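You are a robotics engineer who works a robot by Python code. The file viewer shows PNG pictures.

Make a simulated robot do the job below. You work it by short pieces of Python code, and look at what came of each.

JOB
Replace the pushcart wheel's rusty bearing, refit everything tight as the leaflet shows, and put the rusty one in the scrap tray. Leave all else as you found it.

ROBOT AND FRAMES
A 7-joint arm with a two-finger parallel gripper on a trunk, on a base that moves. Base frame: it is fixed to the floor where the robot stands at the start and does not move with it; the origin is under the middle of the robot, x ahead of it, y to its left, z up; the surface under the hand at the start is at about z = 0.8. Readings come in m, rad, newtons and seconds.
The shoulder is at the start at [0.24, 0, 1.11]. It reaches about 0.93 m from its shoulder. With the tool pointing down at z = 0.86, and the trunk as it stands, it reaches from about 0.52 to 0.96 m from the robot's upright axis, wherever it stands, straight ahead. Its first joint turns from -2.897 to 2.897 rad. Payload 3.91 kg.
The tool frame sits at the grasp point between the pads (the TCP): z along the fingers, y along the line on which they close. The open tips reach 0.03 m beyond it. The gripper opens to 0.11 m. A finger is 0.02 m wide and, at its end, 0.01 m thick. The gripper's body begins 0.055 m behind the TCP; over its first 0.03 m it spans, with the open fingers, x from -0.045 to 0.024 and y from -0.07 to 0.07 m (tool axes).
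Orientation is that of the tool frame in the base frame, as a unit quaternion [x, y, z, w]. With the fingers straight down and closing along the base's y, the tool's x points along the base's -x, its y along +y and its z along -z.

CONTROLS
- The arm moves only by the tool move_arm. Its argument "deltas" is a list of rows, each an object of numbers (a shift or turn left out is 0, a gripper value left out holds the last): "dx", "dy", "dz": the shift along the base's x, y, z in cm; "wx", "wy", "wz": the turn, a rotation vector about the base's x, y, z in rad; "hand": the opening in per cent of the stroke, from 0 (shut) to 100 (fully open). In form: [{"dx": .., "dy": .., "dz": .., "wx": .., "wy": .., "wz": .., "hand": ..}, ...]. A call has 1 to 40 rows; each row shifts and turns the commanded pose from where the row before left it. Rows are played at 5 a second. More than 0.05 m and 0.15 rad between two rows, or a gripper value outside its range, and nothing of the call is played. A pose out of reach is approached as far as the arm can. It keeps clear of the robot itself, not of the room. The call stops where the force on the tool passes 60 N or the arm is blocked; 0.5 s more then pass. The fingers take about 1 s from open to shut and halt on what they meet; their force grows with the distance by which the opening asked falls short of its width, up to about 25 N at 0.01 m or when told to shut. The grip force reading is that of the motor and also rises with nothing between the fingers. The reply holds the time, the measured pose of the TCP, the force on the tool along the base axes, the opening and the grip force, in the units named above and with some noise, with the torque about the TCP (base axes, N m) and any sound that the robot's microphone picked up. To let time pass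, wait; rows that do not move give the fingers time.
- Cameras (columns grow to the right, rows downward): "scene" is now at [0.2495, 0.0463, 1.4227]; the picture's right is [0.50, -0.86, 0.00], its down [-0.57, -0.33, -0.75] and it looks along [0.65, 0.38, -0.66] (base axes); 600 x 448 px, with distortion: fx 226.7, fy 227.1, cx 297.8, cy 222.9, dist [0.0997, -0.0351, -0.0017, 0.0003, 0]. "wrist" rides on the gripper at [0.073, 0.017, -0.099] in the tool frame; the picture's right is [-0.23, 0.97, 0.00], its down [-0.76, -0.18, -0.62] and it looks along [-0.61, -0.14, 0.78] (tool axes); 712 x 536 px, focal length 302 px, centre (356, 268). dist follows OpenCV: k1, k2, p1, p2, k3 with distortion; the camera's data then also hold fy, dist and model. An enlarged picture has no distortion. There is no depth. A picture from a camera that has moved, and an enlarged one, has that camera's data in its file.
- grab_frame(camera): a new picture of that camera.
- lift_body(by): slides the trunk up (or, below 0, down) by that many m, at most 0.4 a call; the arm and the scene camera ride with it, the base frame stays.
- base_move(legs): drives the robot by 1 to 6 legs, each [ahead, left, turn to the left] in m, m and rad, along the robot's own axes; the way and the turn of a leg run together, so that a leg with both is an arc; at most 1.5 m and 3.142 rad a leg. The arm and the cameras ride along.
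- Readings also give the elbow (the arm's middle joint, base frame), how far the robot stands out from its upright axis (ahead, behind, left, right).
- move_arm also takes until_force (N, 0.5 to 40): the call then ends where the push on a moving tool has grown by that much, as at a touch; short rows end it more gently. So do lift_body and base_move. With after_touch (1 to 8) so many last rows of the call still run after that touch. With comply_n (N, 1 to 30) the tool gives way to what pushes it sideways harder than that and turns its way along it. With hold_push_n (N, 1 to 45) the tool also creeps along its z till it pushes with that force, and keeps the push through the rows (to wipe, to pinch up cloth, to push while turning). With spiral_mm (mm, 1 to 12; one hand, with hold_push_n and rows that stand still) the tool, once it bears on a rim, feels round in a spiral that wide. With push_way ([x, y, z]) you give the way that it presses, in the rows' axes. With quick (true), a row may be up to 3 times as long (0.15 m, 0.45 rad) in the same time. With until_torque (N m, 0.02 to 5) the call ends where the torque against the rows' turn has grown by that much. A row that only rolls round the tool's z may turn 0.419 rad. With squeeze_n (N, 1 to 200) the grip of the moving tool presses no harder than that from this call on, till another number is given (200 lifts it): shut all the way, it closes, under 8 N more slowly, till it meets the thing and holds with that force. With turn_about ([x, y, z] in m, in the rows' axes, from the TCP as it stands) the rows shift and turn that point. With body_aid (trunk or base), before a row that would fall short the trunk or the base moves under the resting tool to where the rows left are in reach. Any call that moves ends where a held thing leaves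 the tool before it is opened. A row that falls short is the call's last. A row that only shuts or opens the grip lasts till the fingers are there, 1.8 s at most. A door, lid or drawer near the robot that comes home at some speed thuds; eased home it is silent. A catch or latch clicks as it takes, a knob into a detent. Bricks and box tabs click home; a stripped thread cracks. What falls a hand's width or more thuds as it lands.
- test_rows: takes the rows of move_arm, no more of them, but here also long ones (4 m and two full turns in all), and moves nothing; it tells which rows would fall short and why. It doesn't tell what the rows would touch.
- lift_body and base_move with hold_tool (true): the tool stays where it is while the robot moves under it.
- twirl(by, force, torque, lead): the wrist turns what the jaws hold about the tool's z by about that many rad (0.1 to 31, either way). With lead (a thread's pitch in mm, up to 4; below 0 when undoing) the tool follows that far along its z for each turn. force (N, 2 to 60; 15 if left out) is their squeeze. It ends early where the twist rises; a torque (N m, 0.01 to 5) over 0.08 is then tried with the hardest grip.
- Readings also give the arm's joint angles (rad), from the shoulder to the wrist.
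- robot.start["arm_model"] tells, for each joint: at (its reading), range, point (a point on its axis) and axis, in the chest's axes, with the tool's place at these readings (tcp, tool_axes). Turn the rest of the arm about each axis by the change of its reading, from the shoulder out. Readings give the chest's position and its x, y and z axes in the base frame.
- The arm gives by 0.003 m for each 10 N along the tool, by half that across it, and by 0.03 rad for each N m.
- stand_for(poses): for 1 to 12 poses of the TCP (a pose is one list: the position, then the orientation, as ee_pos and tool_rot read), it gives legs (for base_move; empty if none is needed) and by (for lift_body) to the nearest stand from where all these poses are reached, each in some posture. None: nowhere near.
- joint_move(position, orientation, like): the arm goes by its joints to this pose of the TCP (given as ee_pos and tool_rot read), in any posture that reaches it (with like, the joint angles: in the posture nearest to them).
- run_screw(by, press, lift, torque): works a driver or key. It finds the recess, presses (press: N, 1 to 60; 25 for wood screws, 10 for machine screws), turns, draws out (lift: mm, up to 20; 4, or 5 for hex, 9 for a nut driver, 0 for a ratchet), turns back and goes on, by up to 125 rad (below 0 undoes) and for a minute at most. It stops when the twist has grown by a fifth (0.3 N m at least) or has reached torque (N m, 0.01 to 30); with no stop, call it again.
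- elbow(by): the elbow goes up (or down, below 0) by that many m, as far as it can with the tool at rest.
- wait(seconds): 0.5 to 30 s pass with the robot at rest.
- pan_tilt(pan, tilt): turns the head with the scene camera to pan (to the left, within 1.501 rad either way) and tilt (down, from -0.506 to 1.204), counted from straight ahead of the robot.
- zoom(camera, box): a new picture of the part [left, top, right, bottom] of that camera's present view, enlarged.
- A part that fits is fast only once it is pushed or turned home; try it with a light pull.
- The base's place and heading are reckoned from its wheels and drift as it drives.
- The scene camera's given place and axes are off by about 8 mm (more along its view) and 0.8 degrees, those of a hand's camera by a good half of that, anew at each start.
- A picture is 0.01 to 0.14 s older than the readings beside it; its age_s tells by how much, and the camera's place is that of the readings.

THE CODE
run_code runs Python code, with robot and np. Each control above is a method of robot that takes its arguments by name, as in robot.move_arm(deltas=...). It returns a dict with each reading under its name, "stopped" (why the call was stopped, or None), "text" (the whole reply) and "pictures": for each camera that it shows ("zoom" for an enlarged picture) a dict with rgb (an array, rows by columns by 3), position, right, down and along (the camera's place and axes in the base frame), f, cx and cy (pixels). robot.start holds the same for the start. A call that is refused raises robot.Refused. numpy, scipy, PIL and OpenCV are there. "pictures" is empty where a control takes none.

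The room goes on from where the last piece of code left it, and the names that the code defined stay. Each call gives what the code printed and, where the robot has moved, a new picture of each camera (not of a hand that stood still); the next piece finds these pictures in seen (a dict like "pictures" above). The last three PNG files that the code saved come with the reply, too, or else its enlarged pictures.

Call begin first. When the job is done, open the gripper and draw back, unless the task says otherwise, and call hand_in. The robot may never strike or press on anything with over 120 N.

Request:
begin()

```text
The code runs in /workdir/runs/start0.
time_s: 0.0
ee_pos: [0.6485, -0.0872, 1.1109]
tool_rot: [0.001, 1.0, 0.0, 0.0]
ft_force: [0.8, 0.2, 0.5]
ft_torque: [-0.01, 0.0, -0.01]
finger_gap: 0.1098
grasp_force: 0.1
joint angles: [1.216, 1.789, -1.162, 1.943, -1.204, 1.857, -2.316]
elbow: [0.3925, -0.3155, 1.202]
trunk travel left (down, up): [-0.625, 0.057]
robot x, y, heading: [0.0015, 0.0008, 0.002]
stands out: [0.699, 0.34, 0.34, 0.384]
chest position: [0.139, -0.0006, 1.1103]
chest axes: [[1.0, 0.0, 0.0], [0.0, 1.0, 0.0], [0.0, 0.0, 1.0]]
head pan, tilt: [0.527, 0.721]
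at 0 s; pictures: scene, wrist
```

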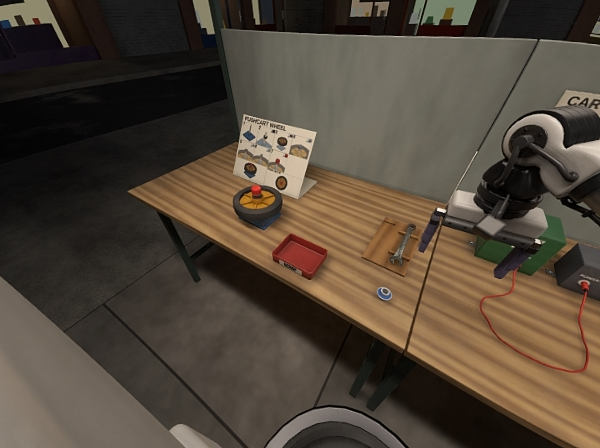

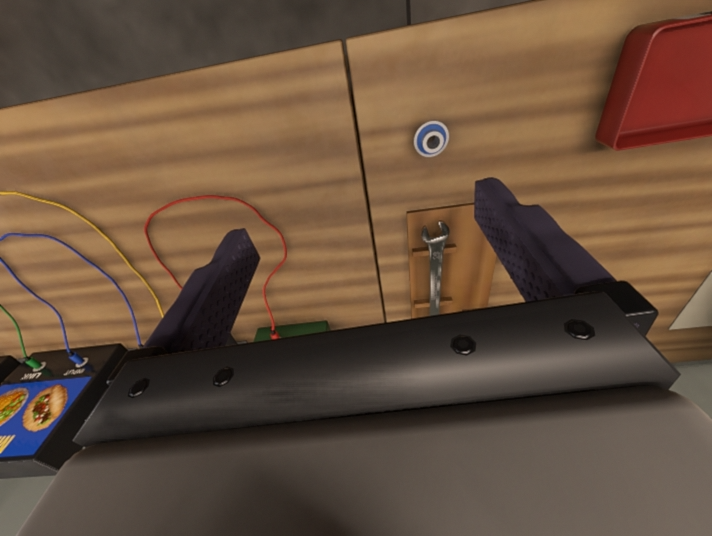

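```python
from PIL import Image
print(robot.start.keys())
print(robot.start['arm_model'])
def save(p,name):
    Image.fromarray(p['rgb']).save(name)
def zoom(cam,box,name=None):
    r=robot.zoom(camera=cam,box=box)
    p=r['pictures']['zoom']
    if name: save(p,name)
    return p
z1=zoom('scene',[225,105,325,205],'a.png')
z2=zoom('scene',[220,170,300,240],'b.png')
z3=zoom('scene',[340,205,440,305],'c.png')
print({k:v for k,v in z1.items() if k!='rgb'}, z1['rgb'].shape)
```

```text
dict_keys(['stopped', 'text', 'time_s', 'ee_pos', 'tool_rot', 'ft_force', 'ft_torque', 'finger_gap', 'grasp_force', 'joint angles', 'elbow', 'trunk travel left (down, up)', 'robot x, y, heading', 'stands out', 'chest position', 'chest axes', 'head pan, tilt', 'pictures', 'arm_model'])
{'at': [1.2158, 1.78966, -1.16204, 1.94185, -1.20498, 1.85738, -2.31658], 'range': [[-2.86234, 2.86234], [-1.15192, 2.16421], [-2.56563, 2.56563], [0.03491, 2.56563], [-2.86234, 2.86234], [-2.00713, 2.00713], [-3.00197, 3.00197]], 'point': [[0.1, 0.0, 0.1], [0.1, 0.0, 0.0], [0.1366, -0.0989, 0.0234], [0.2514, -0.3154, 0.0918], [0.3482, -0.2592, 0.1365], [0.5075, -0.0867, 0.2058], [0.5075, -0.0867, 0.1358]], 'axis': [[0.0, 0.0, -1.0], [-0.9376, -0.3476, 0.0], [0.3393, -0.9153, 0.2171], [-0.4419, 0.0487, 0.8957], [0.6508, 0.7046, 0.2828], [-0.7346, 0.6785, 0.0001], [0.0, 0.0001, -1.0]], 'slides': [False, False, False, False, False, False, False], 'tcp': [0.5075, -0.0867, 0.0008], 'tool_axes': [[-1.0, -0.0001, 0.0], [-0.0001, 1.0, 0.0001], [0.0, 0.0001, -1.0]]}
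{'position': array([0.2495, 0.0463, 1.4227]), 'right': array([ 0.5029, -0.8644,  0.    ]), 'down': array([-0.5705, -0.3319, -0.7512]), 'along': array([ 0.6493,  0.3778, -0.66  ]), 'f': 1044.1, 'cx': 403.5, 'cy': 528.1, 'age_s': 0.031} (447, 600, 3)
at 0 s; pictures: a.png, b.png, c.png
```

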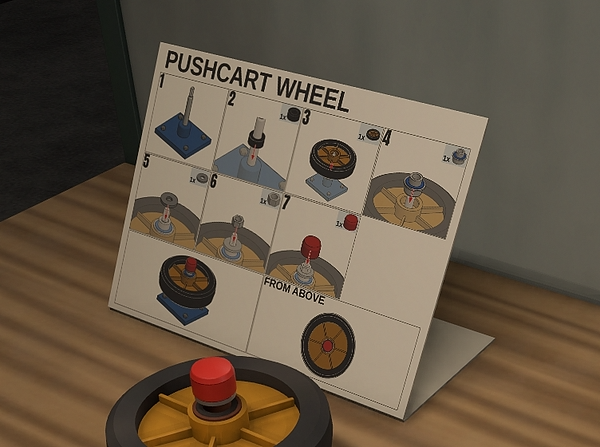

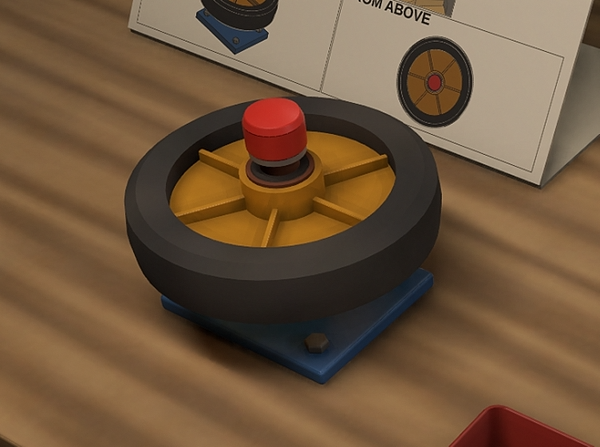

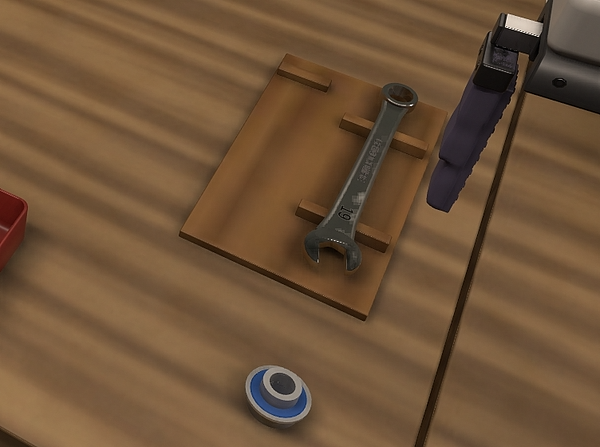

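```python
z1=zoom('scene',[240,118,282,150],'a.png')
z2=zoom('scene',[270,122,312,154],'b.png')
z3=zoom('scene',[236,142,290,182],'c.png')
```

```text
at 0 s; pictures: a.png, b.png, c.png
```

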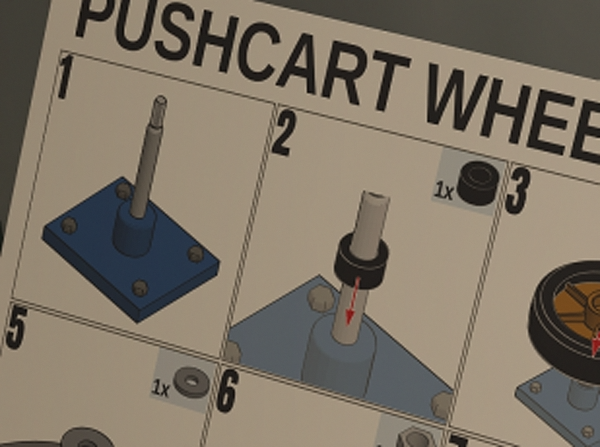

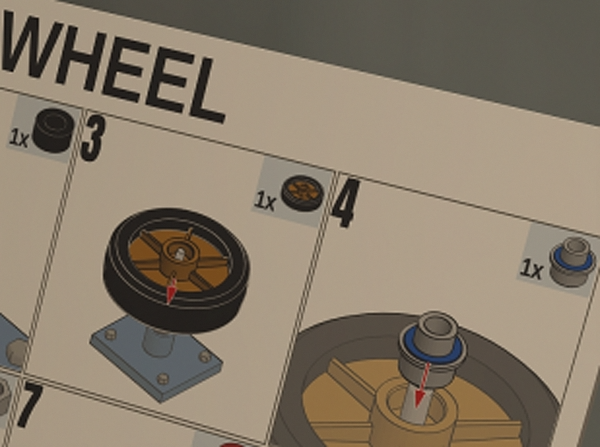

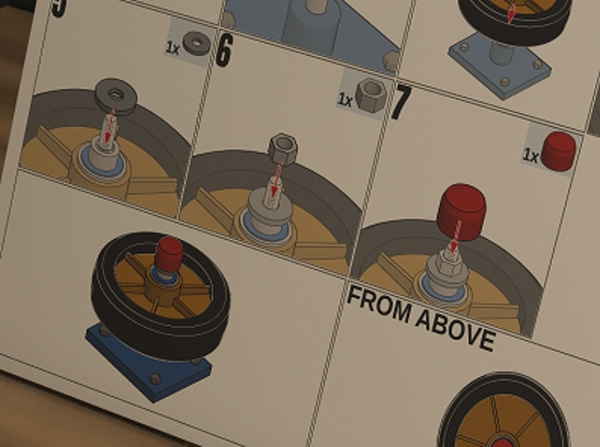

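```python
import cv2
from scipy.spatial.transform import Rotation as R
def ray(p,u,v):
    if 'dist' in p and p.get('dist') is not None:
        K=np.array([[p['f'],0,p['cx']],[0,p.get('fy',p['f']),p['cy']],[0,0,1.]])
        xy=cv2.undistortPoints(np.array([[[u,v]]],float),K,np.array(p['dist'],float))[0,0]
    else:
        xy=((u-p['cx'])/p['f'],(v-p['cy'])/p['f'])
    d=np.array(p['right'])*xy[0]+np.array(p['down'])*xy[1]+np.array(p['along'])
    return np.array(p['position']),d/np.linalg.norm(d)
def onz(p,u,v,z):
    o,d=ray(p,u,v); return o+d*(z-o[2])/d[2]
def proj(p,X):
    X=np.array(X,float)-np.array(p['position'])
    c=np.array([X@p['right'],X@p['down'],X@p['along']])
    if 'dist' in p and p.get('dist') is not None:
        K=np.array([[p['f'],0,p['cx']],[0,p.get('fy',p['f']),p['cy']],[0,0,1.]])
        return cv2.projectPoints(c[None],np.zeros(3),np.zeros(3),K,np.array(p['dist'],float))[0][0,0]
    return np.array([p['cx']+p['f']*c[0]/c[2],p['cy']+p['f']*c[1]/c[2]])
def tri(rays):
    A=np.zeros((3,3));b=np.zeros(3)
    for o,d in rays:
        M=np.eye(3)-np.outer(d,d);A+=M;b+=M@o
    X=np.linalg.solve(A,b)
    return X,[np.linalg.norm((np.eye(3)-np.outer(d,d))@(X-o)) for o,d in rays]
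S=robot.start['pictures']['scene'];W=robot.start['pictures']['wrist']
print({k:v for k,v in S.items() if k!='rgb'});print({k:v for k,v in W.items() if k!='rgb'})
np.set_printoptions(precision=4,suppress=True)
print('bearing',tri([ray(S,384.5,292),ray(W,432,140)]))
for n,(u,v,z) in dict(cap=(256,188,.93),wheelbase=(263,229,.8),tray=(299,255,.8),spanA=(397,261,.82),spanB=(410,227,.82),tabL=(128,191,.8),tabR=(405,355,.8),leaf1=(234,168,.8),leaf2=(298,197,.8)).items():
    print(n,onz(S,u,v,z))
```

```text
{'position': array([0.2495, 0.0463, 1.4227]), 'right': array([ 0.5029, -0.8644,  0.    ]), 'down': array([-0.5705, -0.3319, -0.7512]), 'along': array([ 0.6493,  0.3778, -0.66  ]), 'f': 226.7, 'cx': 297.8, 'cy': 222.9, 'fy': 227.1, 'dist': array([ 0.0997, -0.0351, -0.0017,  0.0003,  0.    ]), 'model': 'radial', 'age_s': 0.031}
{'position': array([ 0.5748, -0.0698,  1.2106]), 'right': array([ 2.277e-01,  9.738e-01, -4.000e-04]), 'down': array([ 0.7619, -0.1779,  0.6227]), 'along': array([ 0.6064, -0.1421, -0.7824]), 'f': 301.6, 'cx': 356.0, 'cy': 268.0, 'age_s': 0.031}
bearing (array([0.712 , 0.0075, 0.8025]), [np.float64(0.008441041378060074), np.float64(0.008441041378060062)])
cap [0.8316 0.5766 0.93  ]
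wheelbase [0.7594 0.5052 0.8   ]
tray [0.714  0.3116 0.8   ]
spanA [0.8423 0.0094 0.82  ]
spanB [1.0392 0.0044 0.82  ]
tabL [0.6551 1.207  0.8   ]
tabR [ 0.5713 -0.0693  0.8   ]
leaf1 [1.0853 0.9487 0.8   ]
leaf2 [1.0242 0.4959 0.8   ]
at 0 s; pictures: none, as the robot has not moved
```

```python
r=robot.pan_tilt(pan=1.4,tilt=1.0); save(r['pictures']['scene'],'a.png') if 'scene' in r['pictures'] else save(robot.grab_frame(camera='scene')['pictures']['scene'],'a.png')
r=robot.pan_tilt(pan=0,tilt=0.9); save(robot.grab_frame(camera='scene')['pictures']['scene'],'b.png')
r=robot.pan_tilt(pan=0.53,tilt=0.72)
print(r['text'])
```

```text
time_s: 4.9
ee_pos: [0.6485, -0.0872, 1.1109]
tool_rot: [0.001, 1.0, 0.0, 0.0]
ft_force: [0.1, -0.4, 0.4]
ft_torque: [0.0, -0.02, 0.01]
finger_gap: 0.1098
grasp_force: 0.1
joint angles: [1.216, 1.789, -1.162, 1.943, -1.204, 1.857, -2.316]
elbow: [0.3925, -0.3155, 1.202]
trunk travel left (down, up): [-0.625, 0.057]
robot x, y, heading: [0.0015, 0.0008, 0.002]
stands out: [0.699, 0.34, 0.34, 0.384]
chest position: [0.139, -0.0006, 1.1103]
chest axes: [[1.0, 0.0, 0.0], [0.0, 1.0, 0.0], [0.0, 0.0, 1.0]]
head pan, tilt: [0.529, 0.721]
at 5 s; pictures: scene, wrist, a.png, b.png
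```

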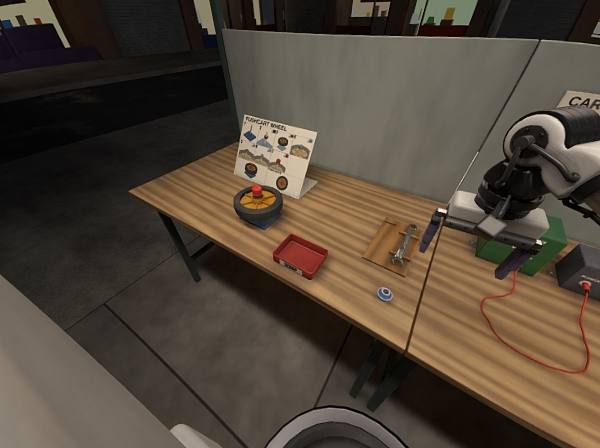

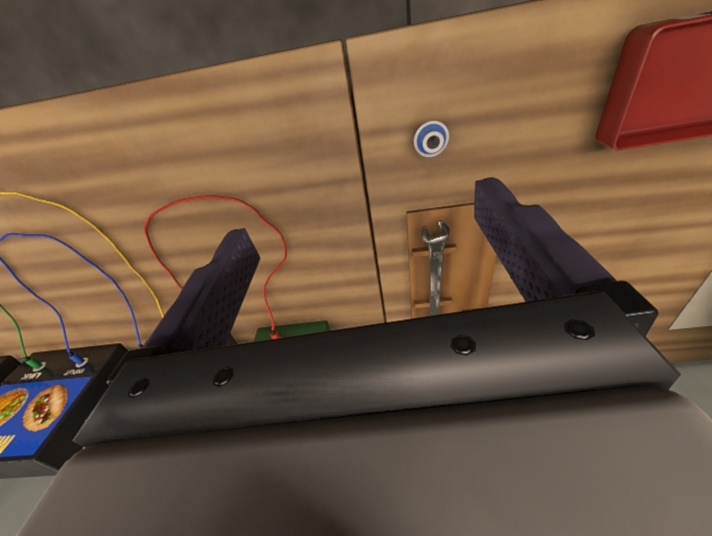

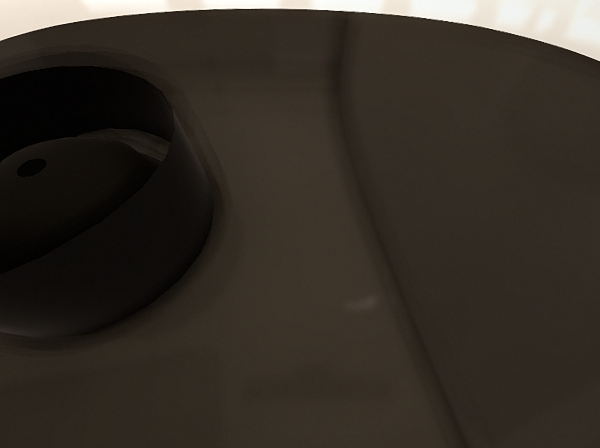

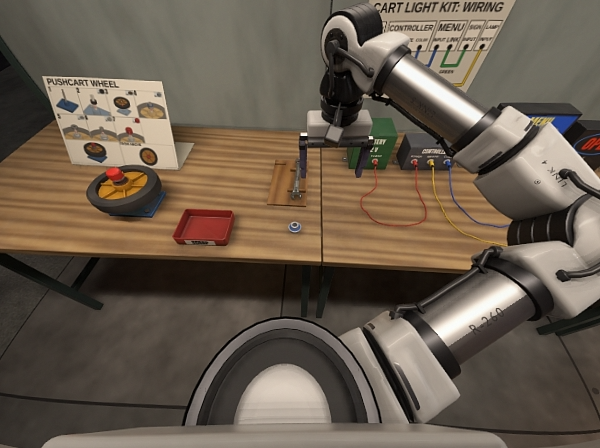

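```python
r=robot.base_move(legs=[[0.10,0.31,0]])
print(r['text'])
r=robot.pan_tilt(pan=0.25,tilt=0.8)
```

```text
time_s: 8.0
ee_pos: [0.7476, 0.2189, 1.1107]
tool_rot: [0.003, 1.0, 0.001, 0.0]
ft_force: [-0.2, -0.2, -0.1]
ft_torque: [-0.02, -0.02, -0.02]
finger_gap: 0.1098
grasp_force: 0.0
joint angles: [1.216, 1.789, -1.162, 1.943, -1.204, 1.857, -2.316]
elbow: [0.4929, -0.0075, 1.2019]
trunk travel left (down, up): [-0.625, 0.057]
robot x, y, heading: [0.1012, 0.3064, 0.0]
stands out: [0.699, 0.34, 0.34, 0.384]
chest position: [0.2403, 0.3091, 1.1106]
chest axes: [[1.0, -0.0053, 0.0002], [0.0053, 1.0, 0.0002], [-0.0002, -0.0002, 1.0]]
head pan, tilt: [0.531, 0.721]
at 9 s; pictures: scene, wrist
```

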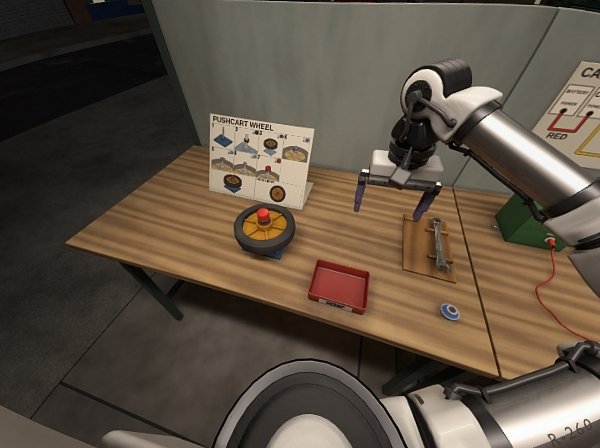

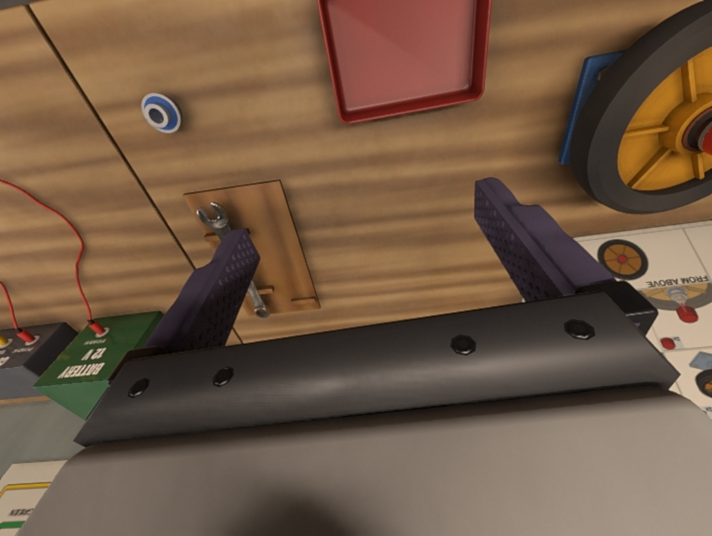

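```python
st={'r':r}
def upd(r):
    st['r']=r; return r
def pos(): return np.array(st['r']['ee_pos'])
def rot(): return R.from_quat(st['r']['tool_rot'])
R0=R.from_quat([0,1,0,0])
def yawR(a): return R.from_rotvec([0,0,a])*R0
def brief(r=None):
    r=r or st['r']
    e=(R.from_quat(r['tool_rot'])*R0.inv()).as_rotvec()
    print('pos',np.array(r['ee_pos']),'rv',e,'F',r['ft_force'],'T',r['ft_torque'],'gap',r['finger_gap'],'grip',r['grasp_force'],'stop',r['stopped'])
def mkrows(dp,dr=(0,0,0),step=0.03,astep=0.12,hand=None,n=None):
    dp=np.array(dp,float);dr=np.array(dr,float)
    n=n or max(1,int(np.ceil(np.linalg.norm(dp)/step)),int(np.ceil(np.linalg.norm(dr)/astep)))
    row=dict(dx=dp[0]*100/n,dy=dp[1]*100/n,dz=dp[2]*100/n,wx=dr[0]/n,wy=dr[1]/n,wz=dr[2]/n)
    row={k:float(v) for k,v in row.items()}
    if hand is not None: row['hand']=float(hand)
    return [dict(row) for _ in range(n)]
def rel(dp,dr=(0,0,0),step=0.03,astep=0.12,hand=None,n=None,**kw):
    rows=mkrows(dp,dr,step,astep,hand,n)
    for i in range(0,len(rows),40):
        r=upd(robot.move_arm(deltas=rows[i:i+40],**kw))
        if r['stopped']: break
    return r
def goto(p,Rt=None,step=0.03,astep=0.12,hand=None,fix=1,**kw):
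    p=np.array(p,float)
    for k in range(fix+1):
        dp=p-pos(); dr=np.zeros(3) if Rt is None else (Rt*rot().inv()).as_rotvec()
        if k>0 and np.linalg.norm(dp)<0.0004 and np.linalg.norm(dr)<0.004: break
        r=rel(dp,dr,step,astep,hand,**kw)
        if r['stopped']: print('STOP',r['stopped']);break
    return st['r']
def hand(mm,**kw):
    return upd(robot.move_arm(deltas=[dict(hand=float(np.clip(mm/110*100,0,100)))],**kw))
def grab(cam): return robot.grab_frame(camera=cam)['pictures'][cam]
def zoomat(cam,X,half,name=None,p=None):
    p=p or grab(cam); u,v=proj(p,X); H,Wd=p['rgb'].shape[:2]
    hh=half*H/Wd
    u=np.clip(u,half,Wd-half);v=np.clip(v,hh,H-hh)
    return zoom(cam,[int(u-half),int(v-hh),int(u+half),int(v+hh)],name)
S1=seen['scene'];W1=seen['wrist']
za=zoom('scene',[225,195,305,265],'a.png')
zb=zoom('scene',[425,293,475,331],'b.png')
zc=zoom('scene',[390,205,480,285],'c.png')
print(tri([ray(S,256,188),ray(S1,263,212)]))
```

```text
(array([0.8053, 0.55  , 0.9558]), [np.float64(0.0028742875399115704), np.float64(0.0028742875399117365)])
at 9 s; pictures: a.png, b.png, c.png
```

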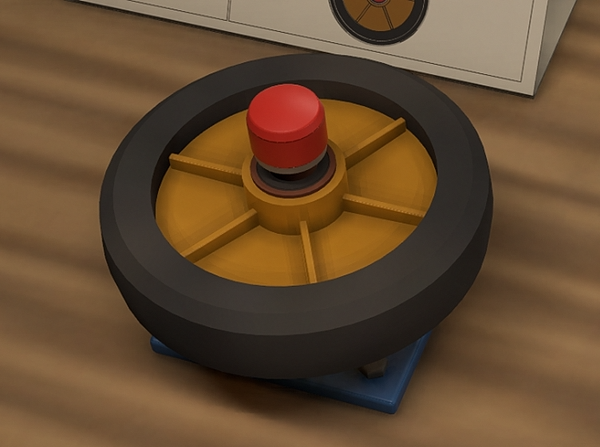

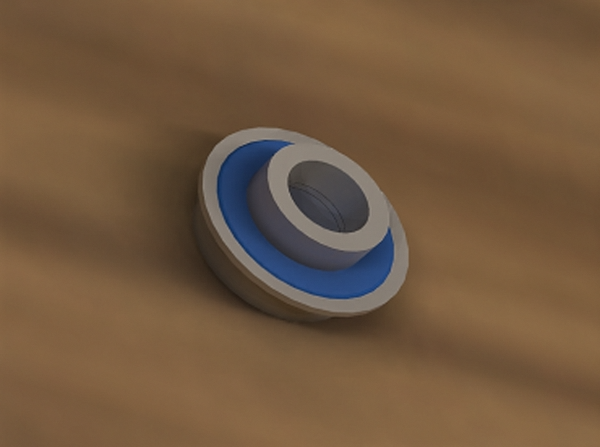

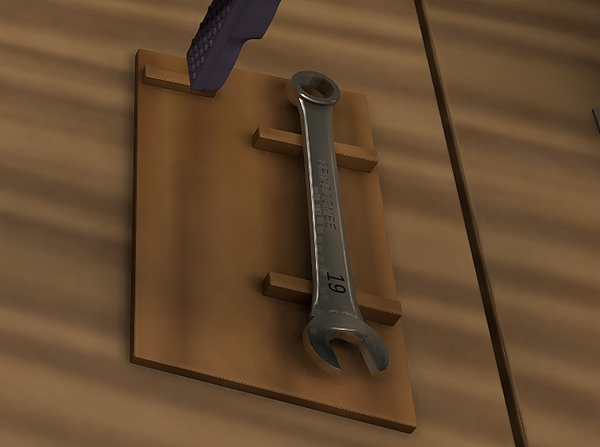

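```python
print(robot.test_rows(deltas=mkrows(np.array([0.805,0.55,1.04])-pos(),n=4))['text'])
goto([0.805,0.55,1.11],R0); goto([0.805,0.55,1.04],R0); brief(); print(st['r']['text'])
```

```text
every row is in reach
pos [0.8052 0.5502 1.0411] rv [-0.004  0.002  0.002] F [0.2, 0.1, -0.3] T [0.01, 0.01, 0.01] gap 0.1098 grip 0.1 stop None
time_s: 14.0
ee_pos: [0.8052, 0.5502, 1.0411]
tool_rot: [-0.001, 1.0, -0.002, -0.001]
ft_force: [0.2, 0.1, -0.3]
ft_torque: [0.01, 0.01, 0.01]
finger_gap: 0.1098
grasp_force: 0.1
joint angles: [0.37, 1.883, -1.513, 1.644, -1.253, 1.606, -1.861]
elbow: [0.6708, 0.2119, 1.2228]
joints allow a turn about the tool's z of: [4.887, -1.047]
trunk travel left (down, up): [-0.625, 0.057]
robot x, y, heading: [0.1013, 0.3067, 0.0]
stands out: [0.749, 0.34, 0.34, 0.34]
chest position: [0.2402, 0.3096, 1.1112]
chest axes: [[1.0, -0.0053, 0.0], [0.0053, 1.0, 0.0], [0.0, 0.0, 1.0]]
head pan, tilt: [0.251, 0.799]
at 14 s; pictures: scene, wrist
```

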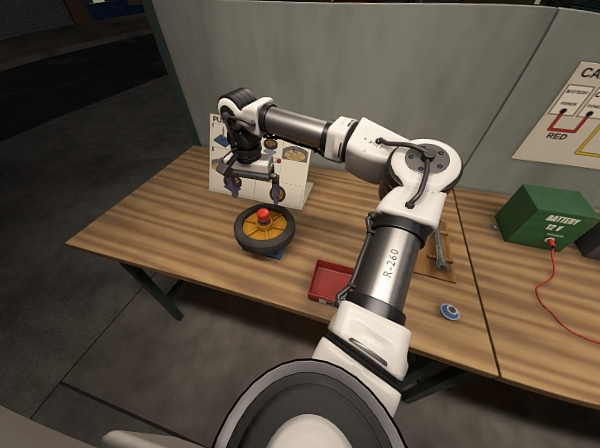

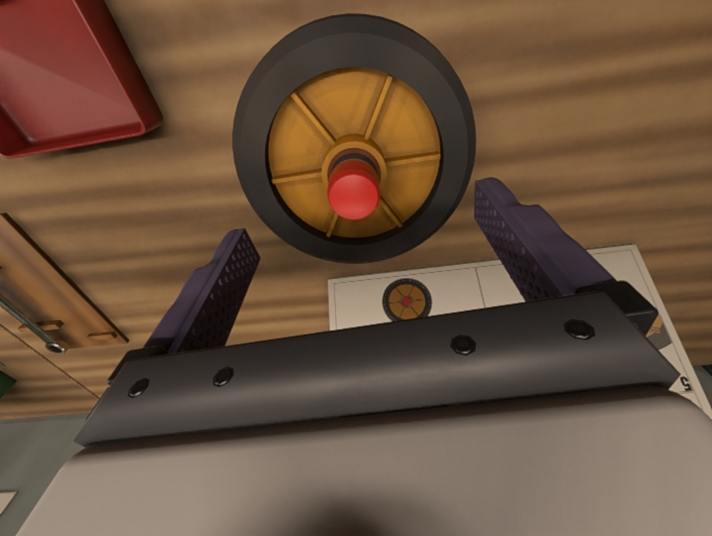

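```python
C=np.array([0.805,0.55,0.95])
cal=[]
def shot(X,half=62):
    r=upd(robot.wait(seconds=0.5))
    p=grab('wrist'); z=zoomat('wrist',X,half,p=p)
    return dict(r=r,p=p,z=z)
for a,h in [(0,1.04),(0.8,1.04),(0.8,1.0),(0,1.0),(-0.8,1.0),(-1.57,1.0),(-2.35,1.0),(-3.1,1.0),(-3.1,1.06),(-2.35,1.06),(-1.57,1.06),(-0.8,1.06),(0,1.06)]:
    goto([0.805,0.55,h],yawR(a),fix=0); cal.append(shot(C))
    brief()
ims=[cv2.resize(c['z']['rgb'],(356,268)) for c in cal[:12]]
Image.fromarray(np.vstack([np.hstack(ims[i:i+4]) for i in (0,4,8)])).save('a.png')
save(cal[3]['z'],'b.png')
print({k:v for k,v in cal[3]['z'].items() if k!='rgb'},cal[3]['z']['rgb'].shape)
```

```text
pos [0.8044 0.5495 1.0387] rv [0.004 0.006 0.004] F [-0.3, 0.2, -0.4] T [0.03, 0.02, -0.01] gap 0.1098 grip 0.1 stop None
pos [0.8047 0.5502 1.0415] rv [ 0.0062 -0.0062  0.8011] F [-0.7, 0.6, 1.5] T [0.01, 0.01, -0.01] gap 0.1098 grip 0.0 stop None
pos [0.8038 0.5518 1.0001] rv [-0.0062 -0.0021  0.7993] F [0.4, -0.1, -0.3] T [0.02, 0.02, -0.01] gap 0.1098 grip 0.0 stop None
pos [0.8082 0.5472 0.9996] rv [ 0.002  0.002 -0.002] F [0.1, 0.5, -0.5] T [0.04, 0.0, -0.02] gap 0.1098 grip 0.1 stop None
pos [0.8039 0.5512 0.9995] rv [ 0.0021 -0.0041 -0.7993] F [-0.6, -0.1, -0.2] T [0.02, -0.04, -0.02] gap 0.1098 grip 0.0 stop None
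pos [0.8058 0.548  1.0012] rv [ 0.      0.0089 -1.5651] F [-0.6, 0.5, -0.6] T [-0.01, 0.0, 0.0] gap 0.1098 grip 0.0 stop None
pos [0.8051 0.5519 0.9988] rv [ 0.     -0.0127 -2.3512] F [0.7, 0.3, 0.2] T [-0.02, 0.0, 0.01] gap 0.1098 grip 0.1 stop None
pos [0.8041 0.5497 1.0004] rv [-0.0031  0.0062 -3.0996] F [0.3, 0.5, 0.4] T [0.04, 0.0, 0.01] gap 0.1098 grip 0.1 stop None
pos [0.8059 0.5478 1.0623] rv [ 0.0031  0.     -3.0996] F [0.4, 0.1, -0.4] T [-0.01, -0.02, -0.02] gap 0.1098 grip 0.0 stop None
pos [0.8042 0.5512 1.0581] rv [ 0.0025 -0.0051 -2.3512] F [0.1, -0.4, 0.3] T [0.04, 0.0, 0.0] gap 0.1098 grip 0.1 stop None
pos [0.805  0.5504 1.0602] rv [-0.0067  0.0022 -1.5708] F [-0.3, 0.8, -0.5] T [-0.04, 0.0, 0.03] gap 0.1098 grip 0.0 stop None
pos [0.8063 0.5484 1.0599] rv [ 0.0041  0.0021 -0.803 ] F [0.2, 0.2, -0.2] T [-0.01, -0.01, -0.02] gap 0.1098 grip 0.1 stop None
pos [0.8049 0.5508 1.0603] rv [-0.002  0.     0.002] F [-0.2, 0.5, 0.7] T [-0.02, 0.03, -0.02] gap 0.1098 grip 0.2 stop None
{'position': array([0.7354, 0.5651, 1.0972]), 'right': array([0.2259, 0.9742, 0.0008]), 'down': array([ 0.764 , -0.1777,  0.6203]), 'along': array([ 0.6044, -0.1395, -0.7844]), 'f': 1731.9, 'cx': 350.3, 'cy': 655.6, 'age_s': 0.028} (536, 712, 3)
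at 41 s; pictures: scene, wrist, a.png, b.png
```

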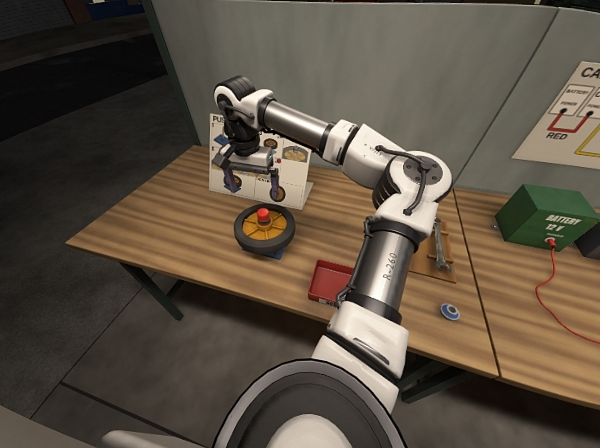

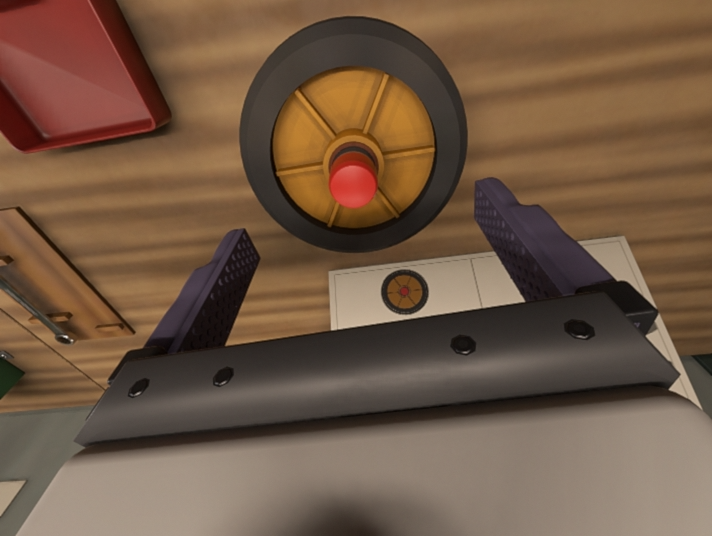

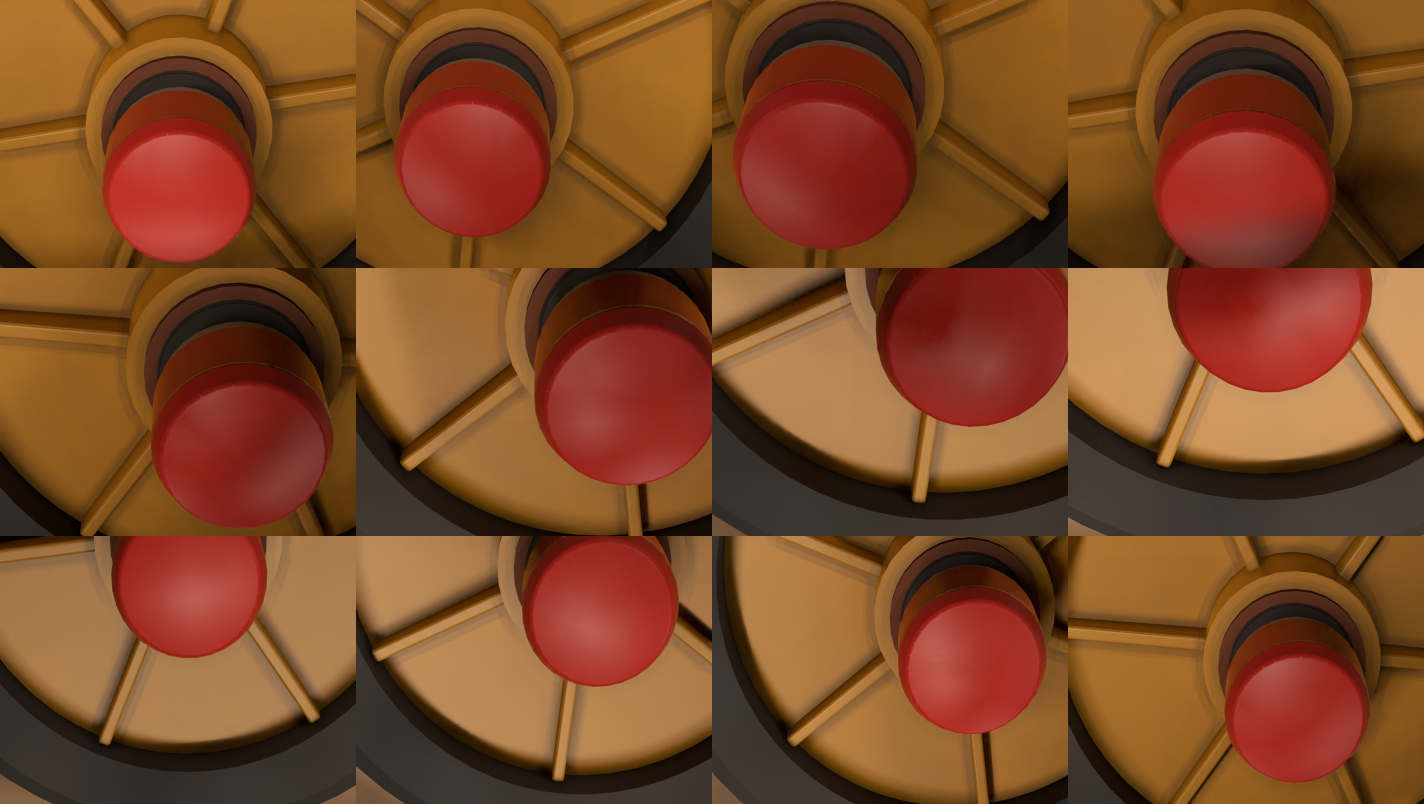

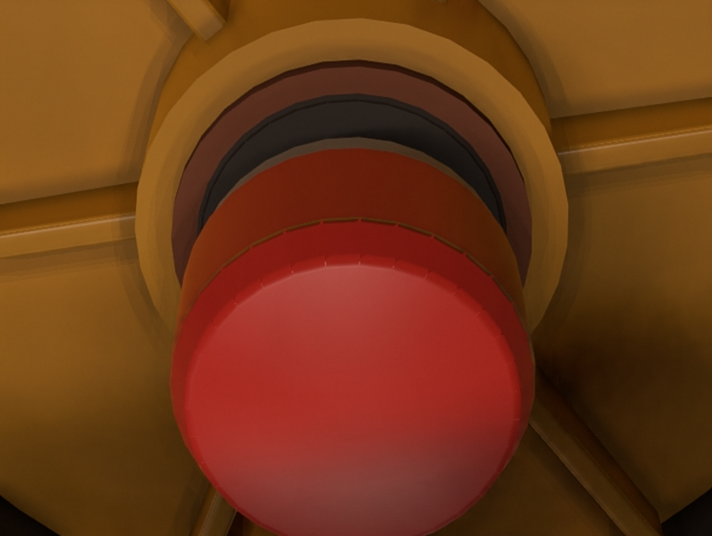

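```python
def redmask(rgb):
    f=cv2.GaussianBlur(rgb.astype(np.float32),(0,0),1.0)
    r_,g,b=f[...,0]+1,f[...,1],f[...,2]
    m=((g-0.55*b)/r_<0.27)&(g/r_<0.55)&(r_>60)
    return m
rays=[]
for c in cal:
    p=c['p'];m=redmask(p['rgb']).astype(np.uint8)
    n,lab,stt,cen=cv2.connectedComponentsWithStats(m)
    u0=proj(p,C); k=min([i for i in range(1,n) if stt[i,4]>500],key=lambda i:np.linalg.norm(cen[i]-u0))
    rays.append(ray(p,*cen[k]))
print(tri(rays))
C=tri(rays)[0]
cal2=[]
def capshot():
    r=upd(robot.wait(seconds=0.5));p=grab('wrist')
    m=redmask(p['rgb']).astype(np.uint8)
    n,lab,stt,cen=cv2.connectedComponentsWithStats(m)
    u0=proj(p,C); k=min([i for i in range(1,n) if stt[i,4]>300],key=lambda i:np.linalg.norm(cen[i]-u0))
    u,v=cen[k]; u=np.clip(u,62,650);v=np.clip(v,47,480)
    z=zoom('wrist',[int(u-62),int(v-47),int(u+62),int(v+47)])
    cal2.append(dict(r=r,p=p,z=z))
for dx,dy,h,a,tl in [(0,0,1.0,0,(0,0)),(0.05,0,1.04,0,(0,0)),(0.04,0.08,1.04,0,(0,0)),(0.04,-0.08,1.04,0,(0,0)),(0,0,1.1,0,(0,0)),(0,0,1.02,0,(0.3,0)),(0,0,1.02,0,(-0.3,0)),(0,0,1.02,0,(0,-0.35)),(0,0,1.02,0,(0,0.25)),(0,0,1.0,0.8,(0,0)),(0,0,1.0,-0.8,(0,0)),(0,0,1.0,-1.57,(0,0)),(0,0,1.0,-2.35,(0,0)),(0,0,1.0,-3.1,(0,0)),(0,0,1.07,-3.1,(0,0)),(0,0,1.07,-1.57,(0,0)),(0,0,1.05,0,(0,0))]:
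    goto([C[0]+dx,C[1]+dy,h],R.from_rotvec([tl[0],tl[1],0])*yawR(a),fix=0); capshot()
ims=[]
for c in cal2[:16]:
    im=c['z']['rgb'].copy(); m=redmask(im).astype(np.uint8)
    cs,_=cv2.findContours(m,cv2.RETR_EXTERNAL,cv2.CHAIN_APPROX_NONE); cv2.drawContours(im,cs,-1,(0,255,0),2)
    ims.append(cv2.resize(im,(356,268)))
Image.fromarray(np.vstack([np.hstack(ims[i:i+4]) for i in (0,4,8,12)])).save('a.png')
```

```text
(array([0.8232, 0.5431, 0.9337]), [np.float64(0.0021582412560186164), np.float64(0.0009288825689446398), np.float64(0.0012095234136733466), np.float64(0.001903562683191169), np.float64(0.001954766767343108), np.float64(0.002349374266440193), np.float64(0.0019522756860521108), np.float64(0.0009786843454803035), np.float64(0.0016709877437954992), np.float64(0.0007626573341328279), np.float64(0.001489559236045711), np.float64(0.0005047747848424981), np.float64(0.0017797442971323545)])
at 78 s; pictures: scene, wrist, a.png
```

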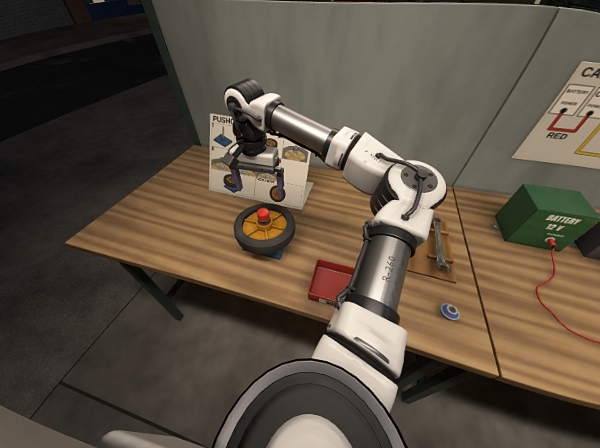

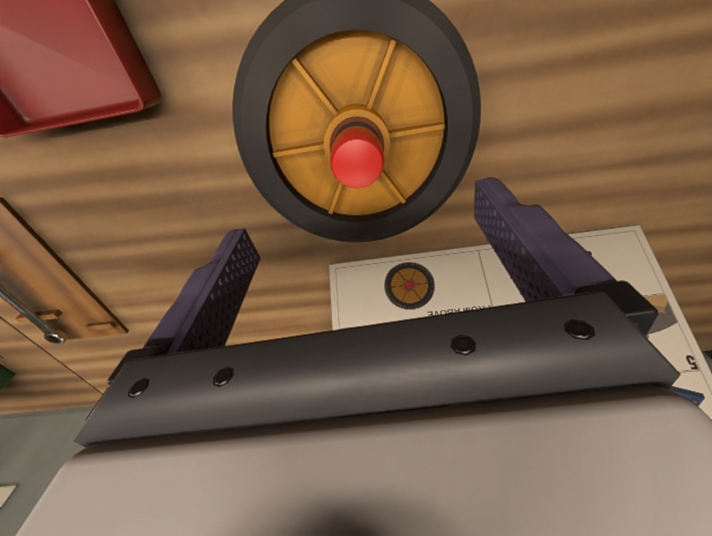

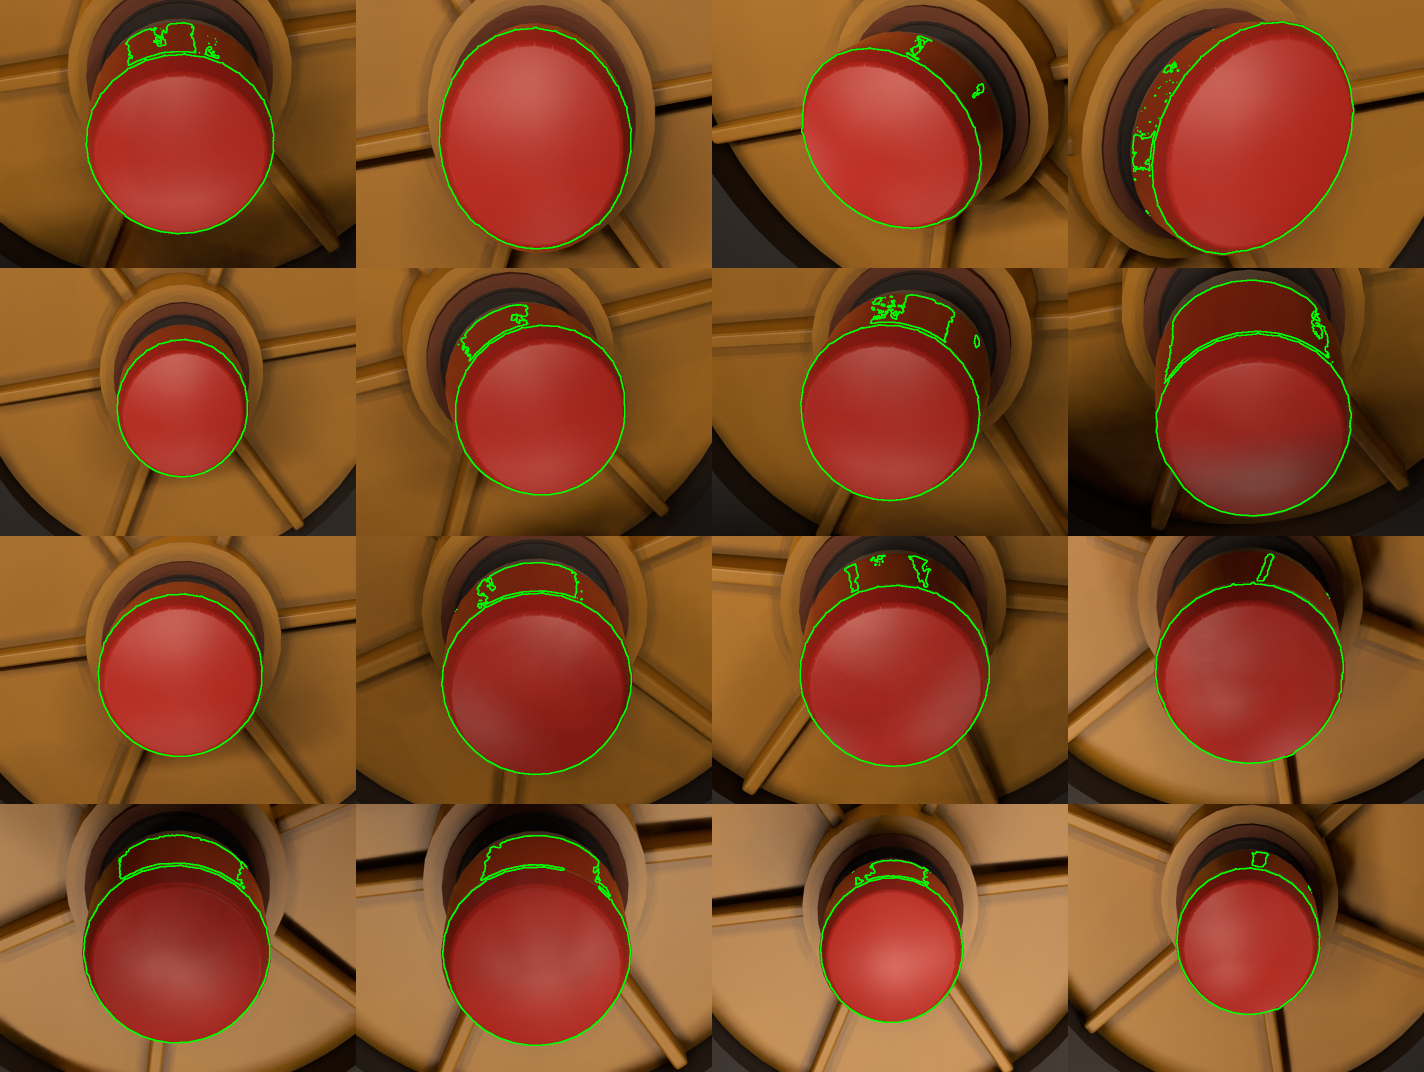

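```python
from scipy.optimize import least_squares
def capcont(im):
    f=cv2.GaussianBlur(im.astype(np.float32),(0,0),1.0)
    r_,g,b=f[...,0]+1,f[...,1],f[...,2]
    m=(redmask(im)&((g-b)/r_<0.12)).astype(np.uint8)
    m=cv2.morphologyEx(m,cv2.MORPH_OPEN,np.ones((5,5),np.uint8))
    cs,_=cv2.findContours(m,cv2.RETR_EXTERNAL,cv2.CHAIN_APPROX_NONE)
    c=max(cs,key=cv2.contourArea)[:,0,:].astype(float)
    return c[::max(1,len(c)//80)]+0.5
def corr(p,e):
    M=np.array([p['right'],p['down'],p['along']]).T
    U,_,Vt=np.linalg.svd(M);M=U@Vt
    q=dict(p); q['position']=np.array(p['position'])+M@e[:3]
    M2=M@R.from_rotvec(e[3:6]).as_matrix()
    q['right'],q['down'],q['along']=M2.T
    return q
def rays_of(p,uv):
    uv=np.asarray(uv,float)
    d=np.outer((uv[:,0]-p['cx'])/p['f'],p['right'])+np.outer((uv[:,1]-p['cy'])/p['f'],p['down'])+p['along']
    return np.array(p['position']),d
conts=[capcont(c['z']['rgb']) for c in cal2]
def res(x,ret=False):
    e=x[:6];cx,cy,zt,r1,dz,r2=x[6:12]
    out=[]
    for c,uv in zip(cal2,conts):
        o,d=rays_of(corr(c['z'],e),uv)
        best=None
        for t in np.linspace(0,1,5):
            z=zt-dz*t;r=r1+(r2-r1)*t
            P=o+d*((z-o[2])/d[:,2])[:,None]
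            dd=np.hypot(P[:,0]-cx,P[:,1]-cy)-r
            best=dd if best is None else np.minimum(best,dd)
        out.append(best*1000)
    if ret: return out
    return np.concatenate(out+[e[:3]/0.004*1.0,e[3:]/0.007*1.0])
x0=np.r_[np.zeros(6),0.823,0.543,0.935,0.014,0.003,0.016]
sol=least_squares(res,x0,loss='soft_l1',f_scale=0.3,x_scale=0.001)
print(sol.x*1000)
print([round(float(np.sqrt(np.median(o**2))),2) for o in res(sol.x,True)])
E=sol.x[:6]
```

```text
[ -0.2971   0.8761  -0.8375  -1.2762   0.2188  -8.5071 822.6709 543.5321
 946.853   16.8901   5.4254  18.0478]
[0.28, 0.66, 0.4, 0.1, 0.32, 0.57, 0.3, 0.11, 0.62, 0.84, 0.38, 0.26, 0.3, 0.71, 0.42, 0.26, 0.51]
at 78 s; pictures: none, as the robot has not moved
```

```python
AX=np.array([0.8227,0.5435])
def wshot(X,half=62,name=None):
    upd(robot.wait(seconds=0.5))
    p=corr(grab('wrist'),E); z=zoomat('wrist',X,half,name,p=p)
    return corr(z,E)
def circ(c,r,z,n=90):
    t=np.linspace(0,2*np.pi,n); return np.c_[c[0]+r*np.cos(t),c[1]+r*np.sin(t),np.full(n,z)]
def projs(p,X):
    X=np.atleast_2d(X)-p['position']; a=X@p['along']
    return np.c_[p['cx']+p['f']*(X@p['right'])/a,p['cy']+p['f']*(X@p['down'])/a]
def overlay(p,curves,name=None,sc=2,cols=None):
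    im=cv2.resize(p['rgb'],None,fx=sc,fy=sc,interpolation=cv2.INTER_CUBIC)
    pal=[(0,255,0),(0,255,255),(255,0,255),(255,255,0),(255,255,255),(80,140,255)]
    for i,c in enumerate(curves):
        uv=(projs(p,c)*sc-0.5)*16
        cv2.polylines(im,[uv.astype(np.int32)],False,pal[i%6] if cols is None else cols[i],1,cv2.LINE_AA,4)
    if name: Image.fromarray(im).save(name)
    return im
goto([0.78,0.535,1.0],R.from_rotvec([0,-0.7,0])*R0,fix=0); brief()
side1=wshot([*AX,0.92],70,'a.png')
overlay(side1,[circ(AX,.018,.9414),circ(AX,.0169,.9468),circ(AX,.018,.92),circ(AX,.025,.90)],'b.png')
```

```text
pos [0.7802 0.5348 1.0011] rv [ 0.002  -0.6979 -0.002 ] F [0.2, -0.6, 0.2] T [-0.01, 0.03, -0.01] gap 0.1098 grip 0.0 stop None
at 80 s; pictures: scene, wrist, a.png, b.png
```

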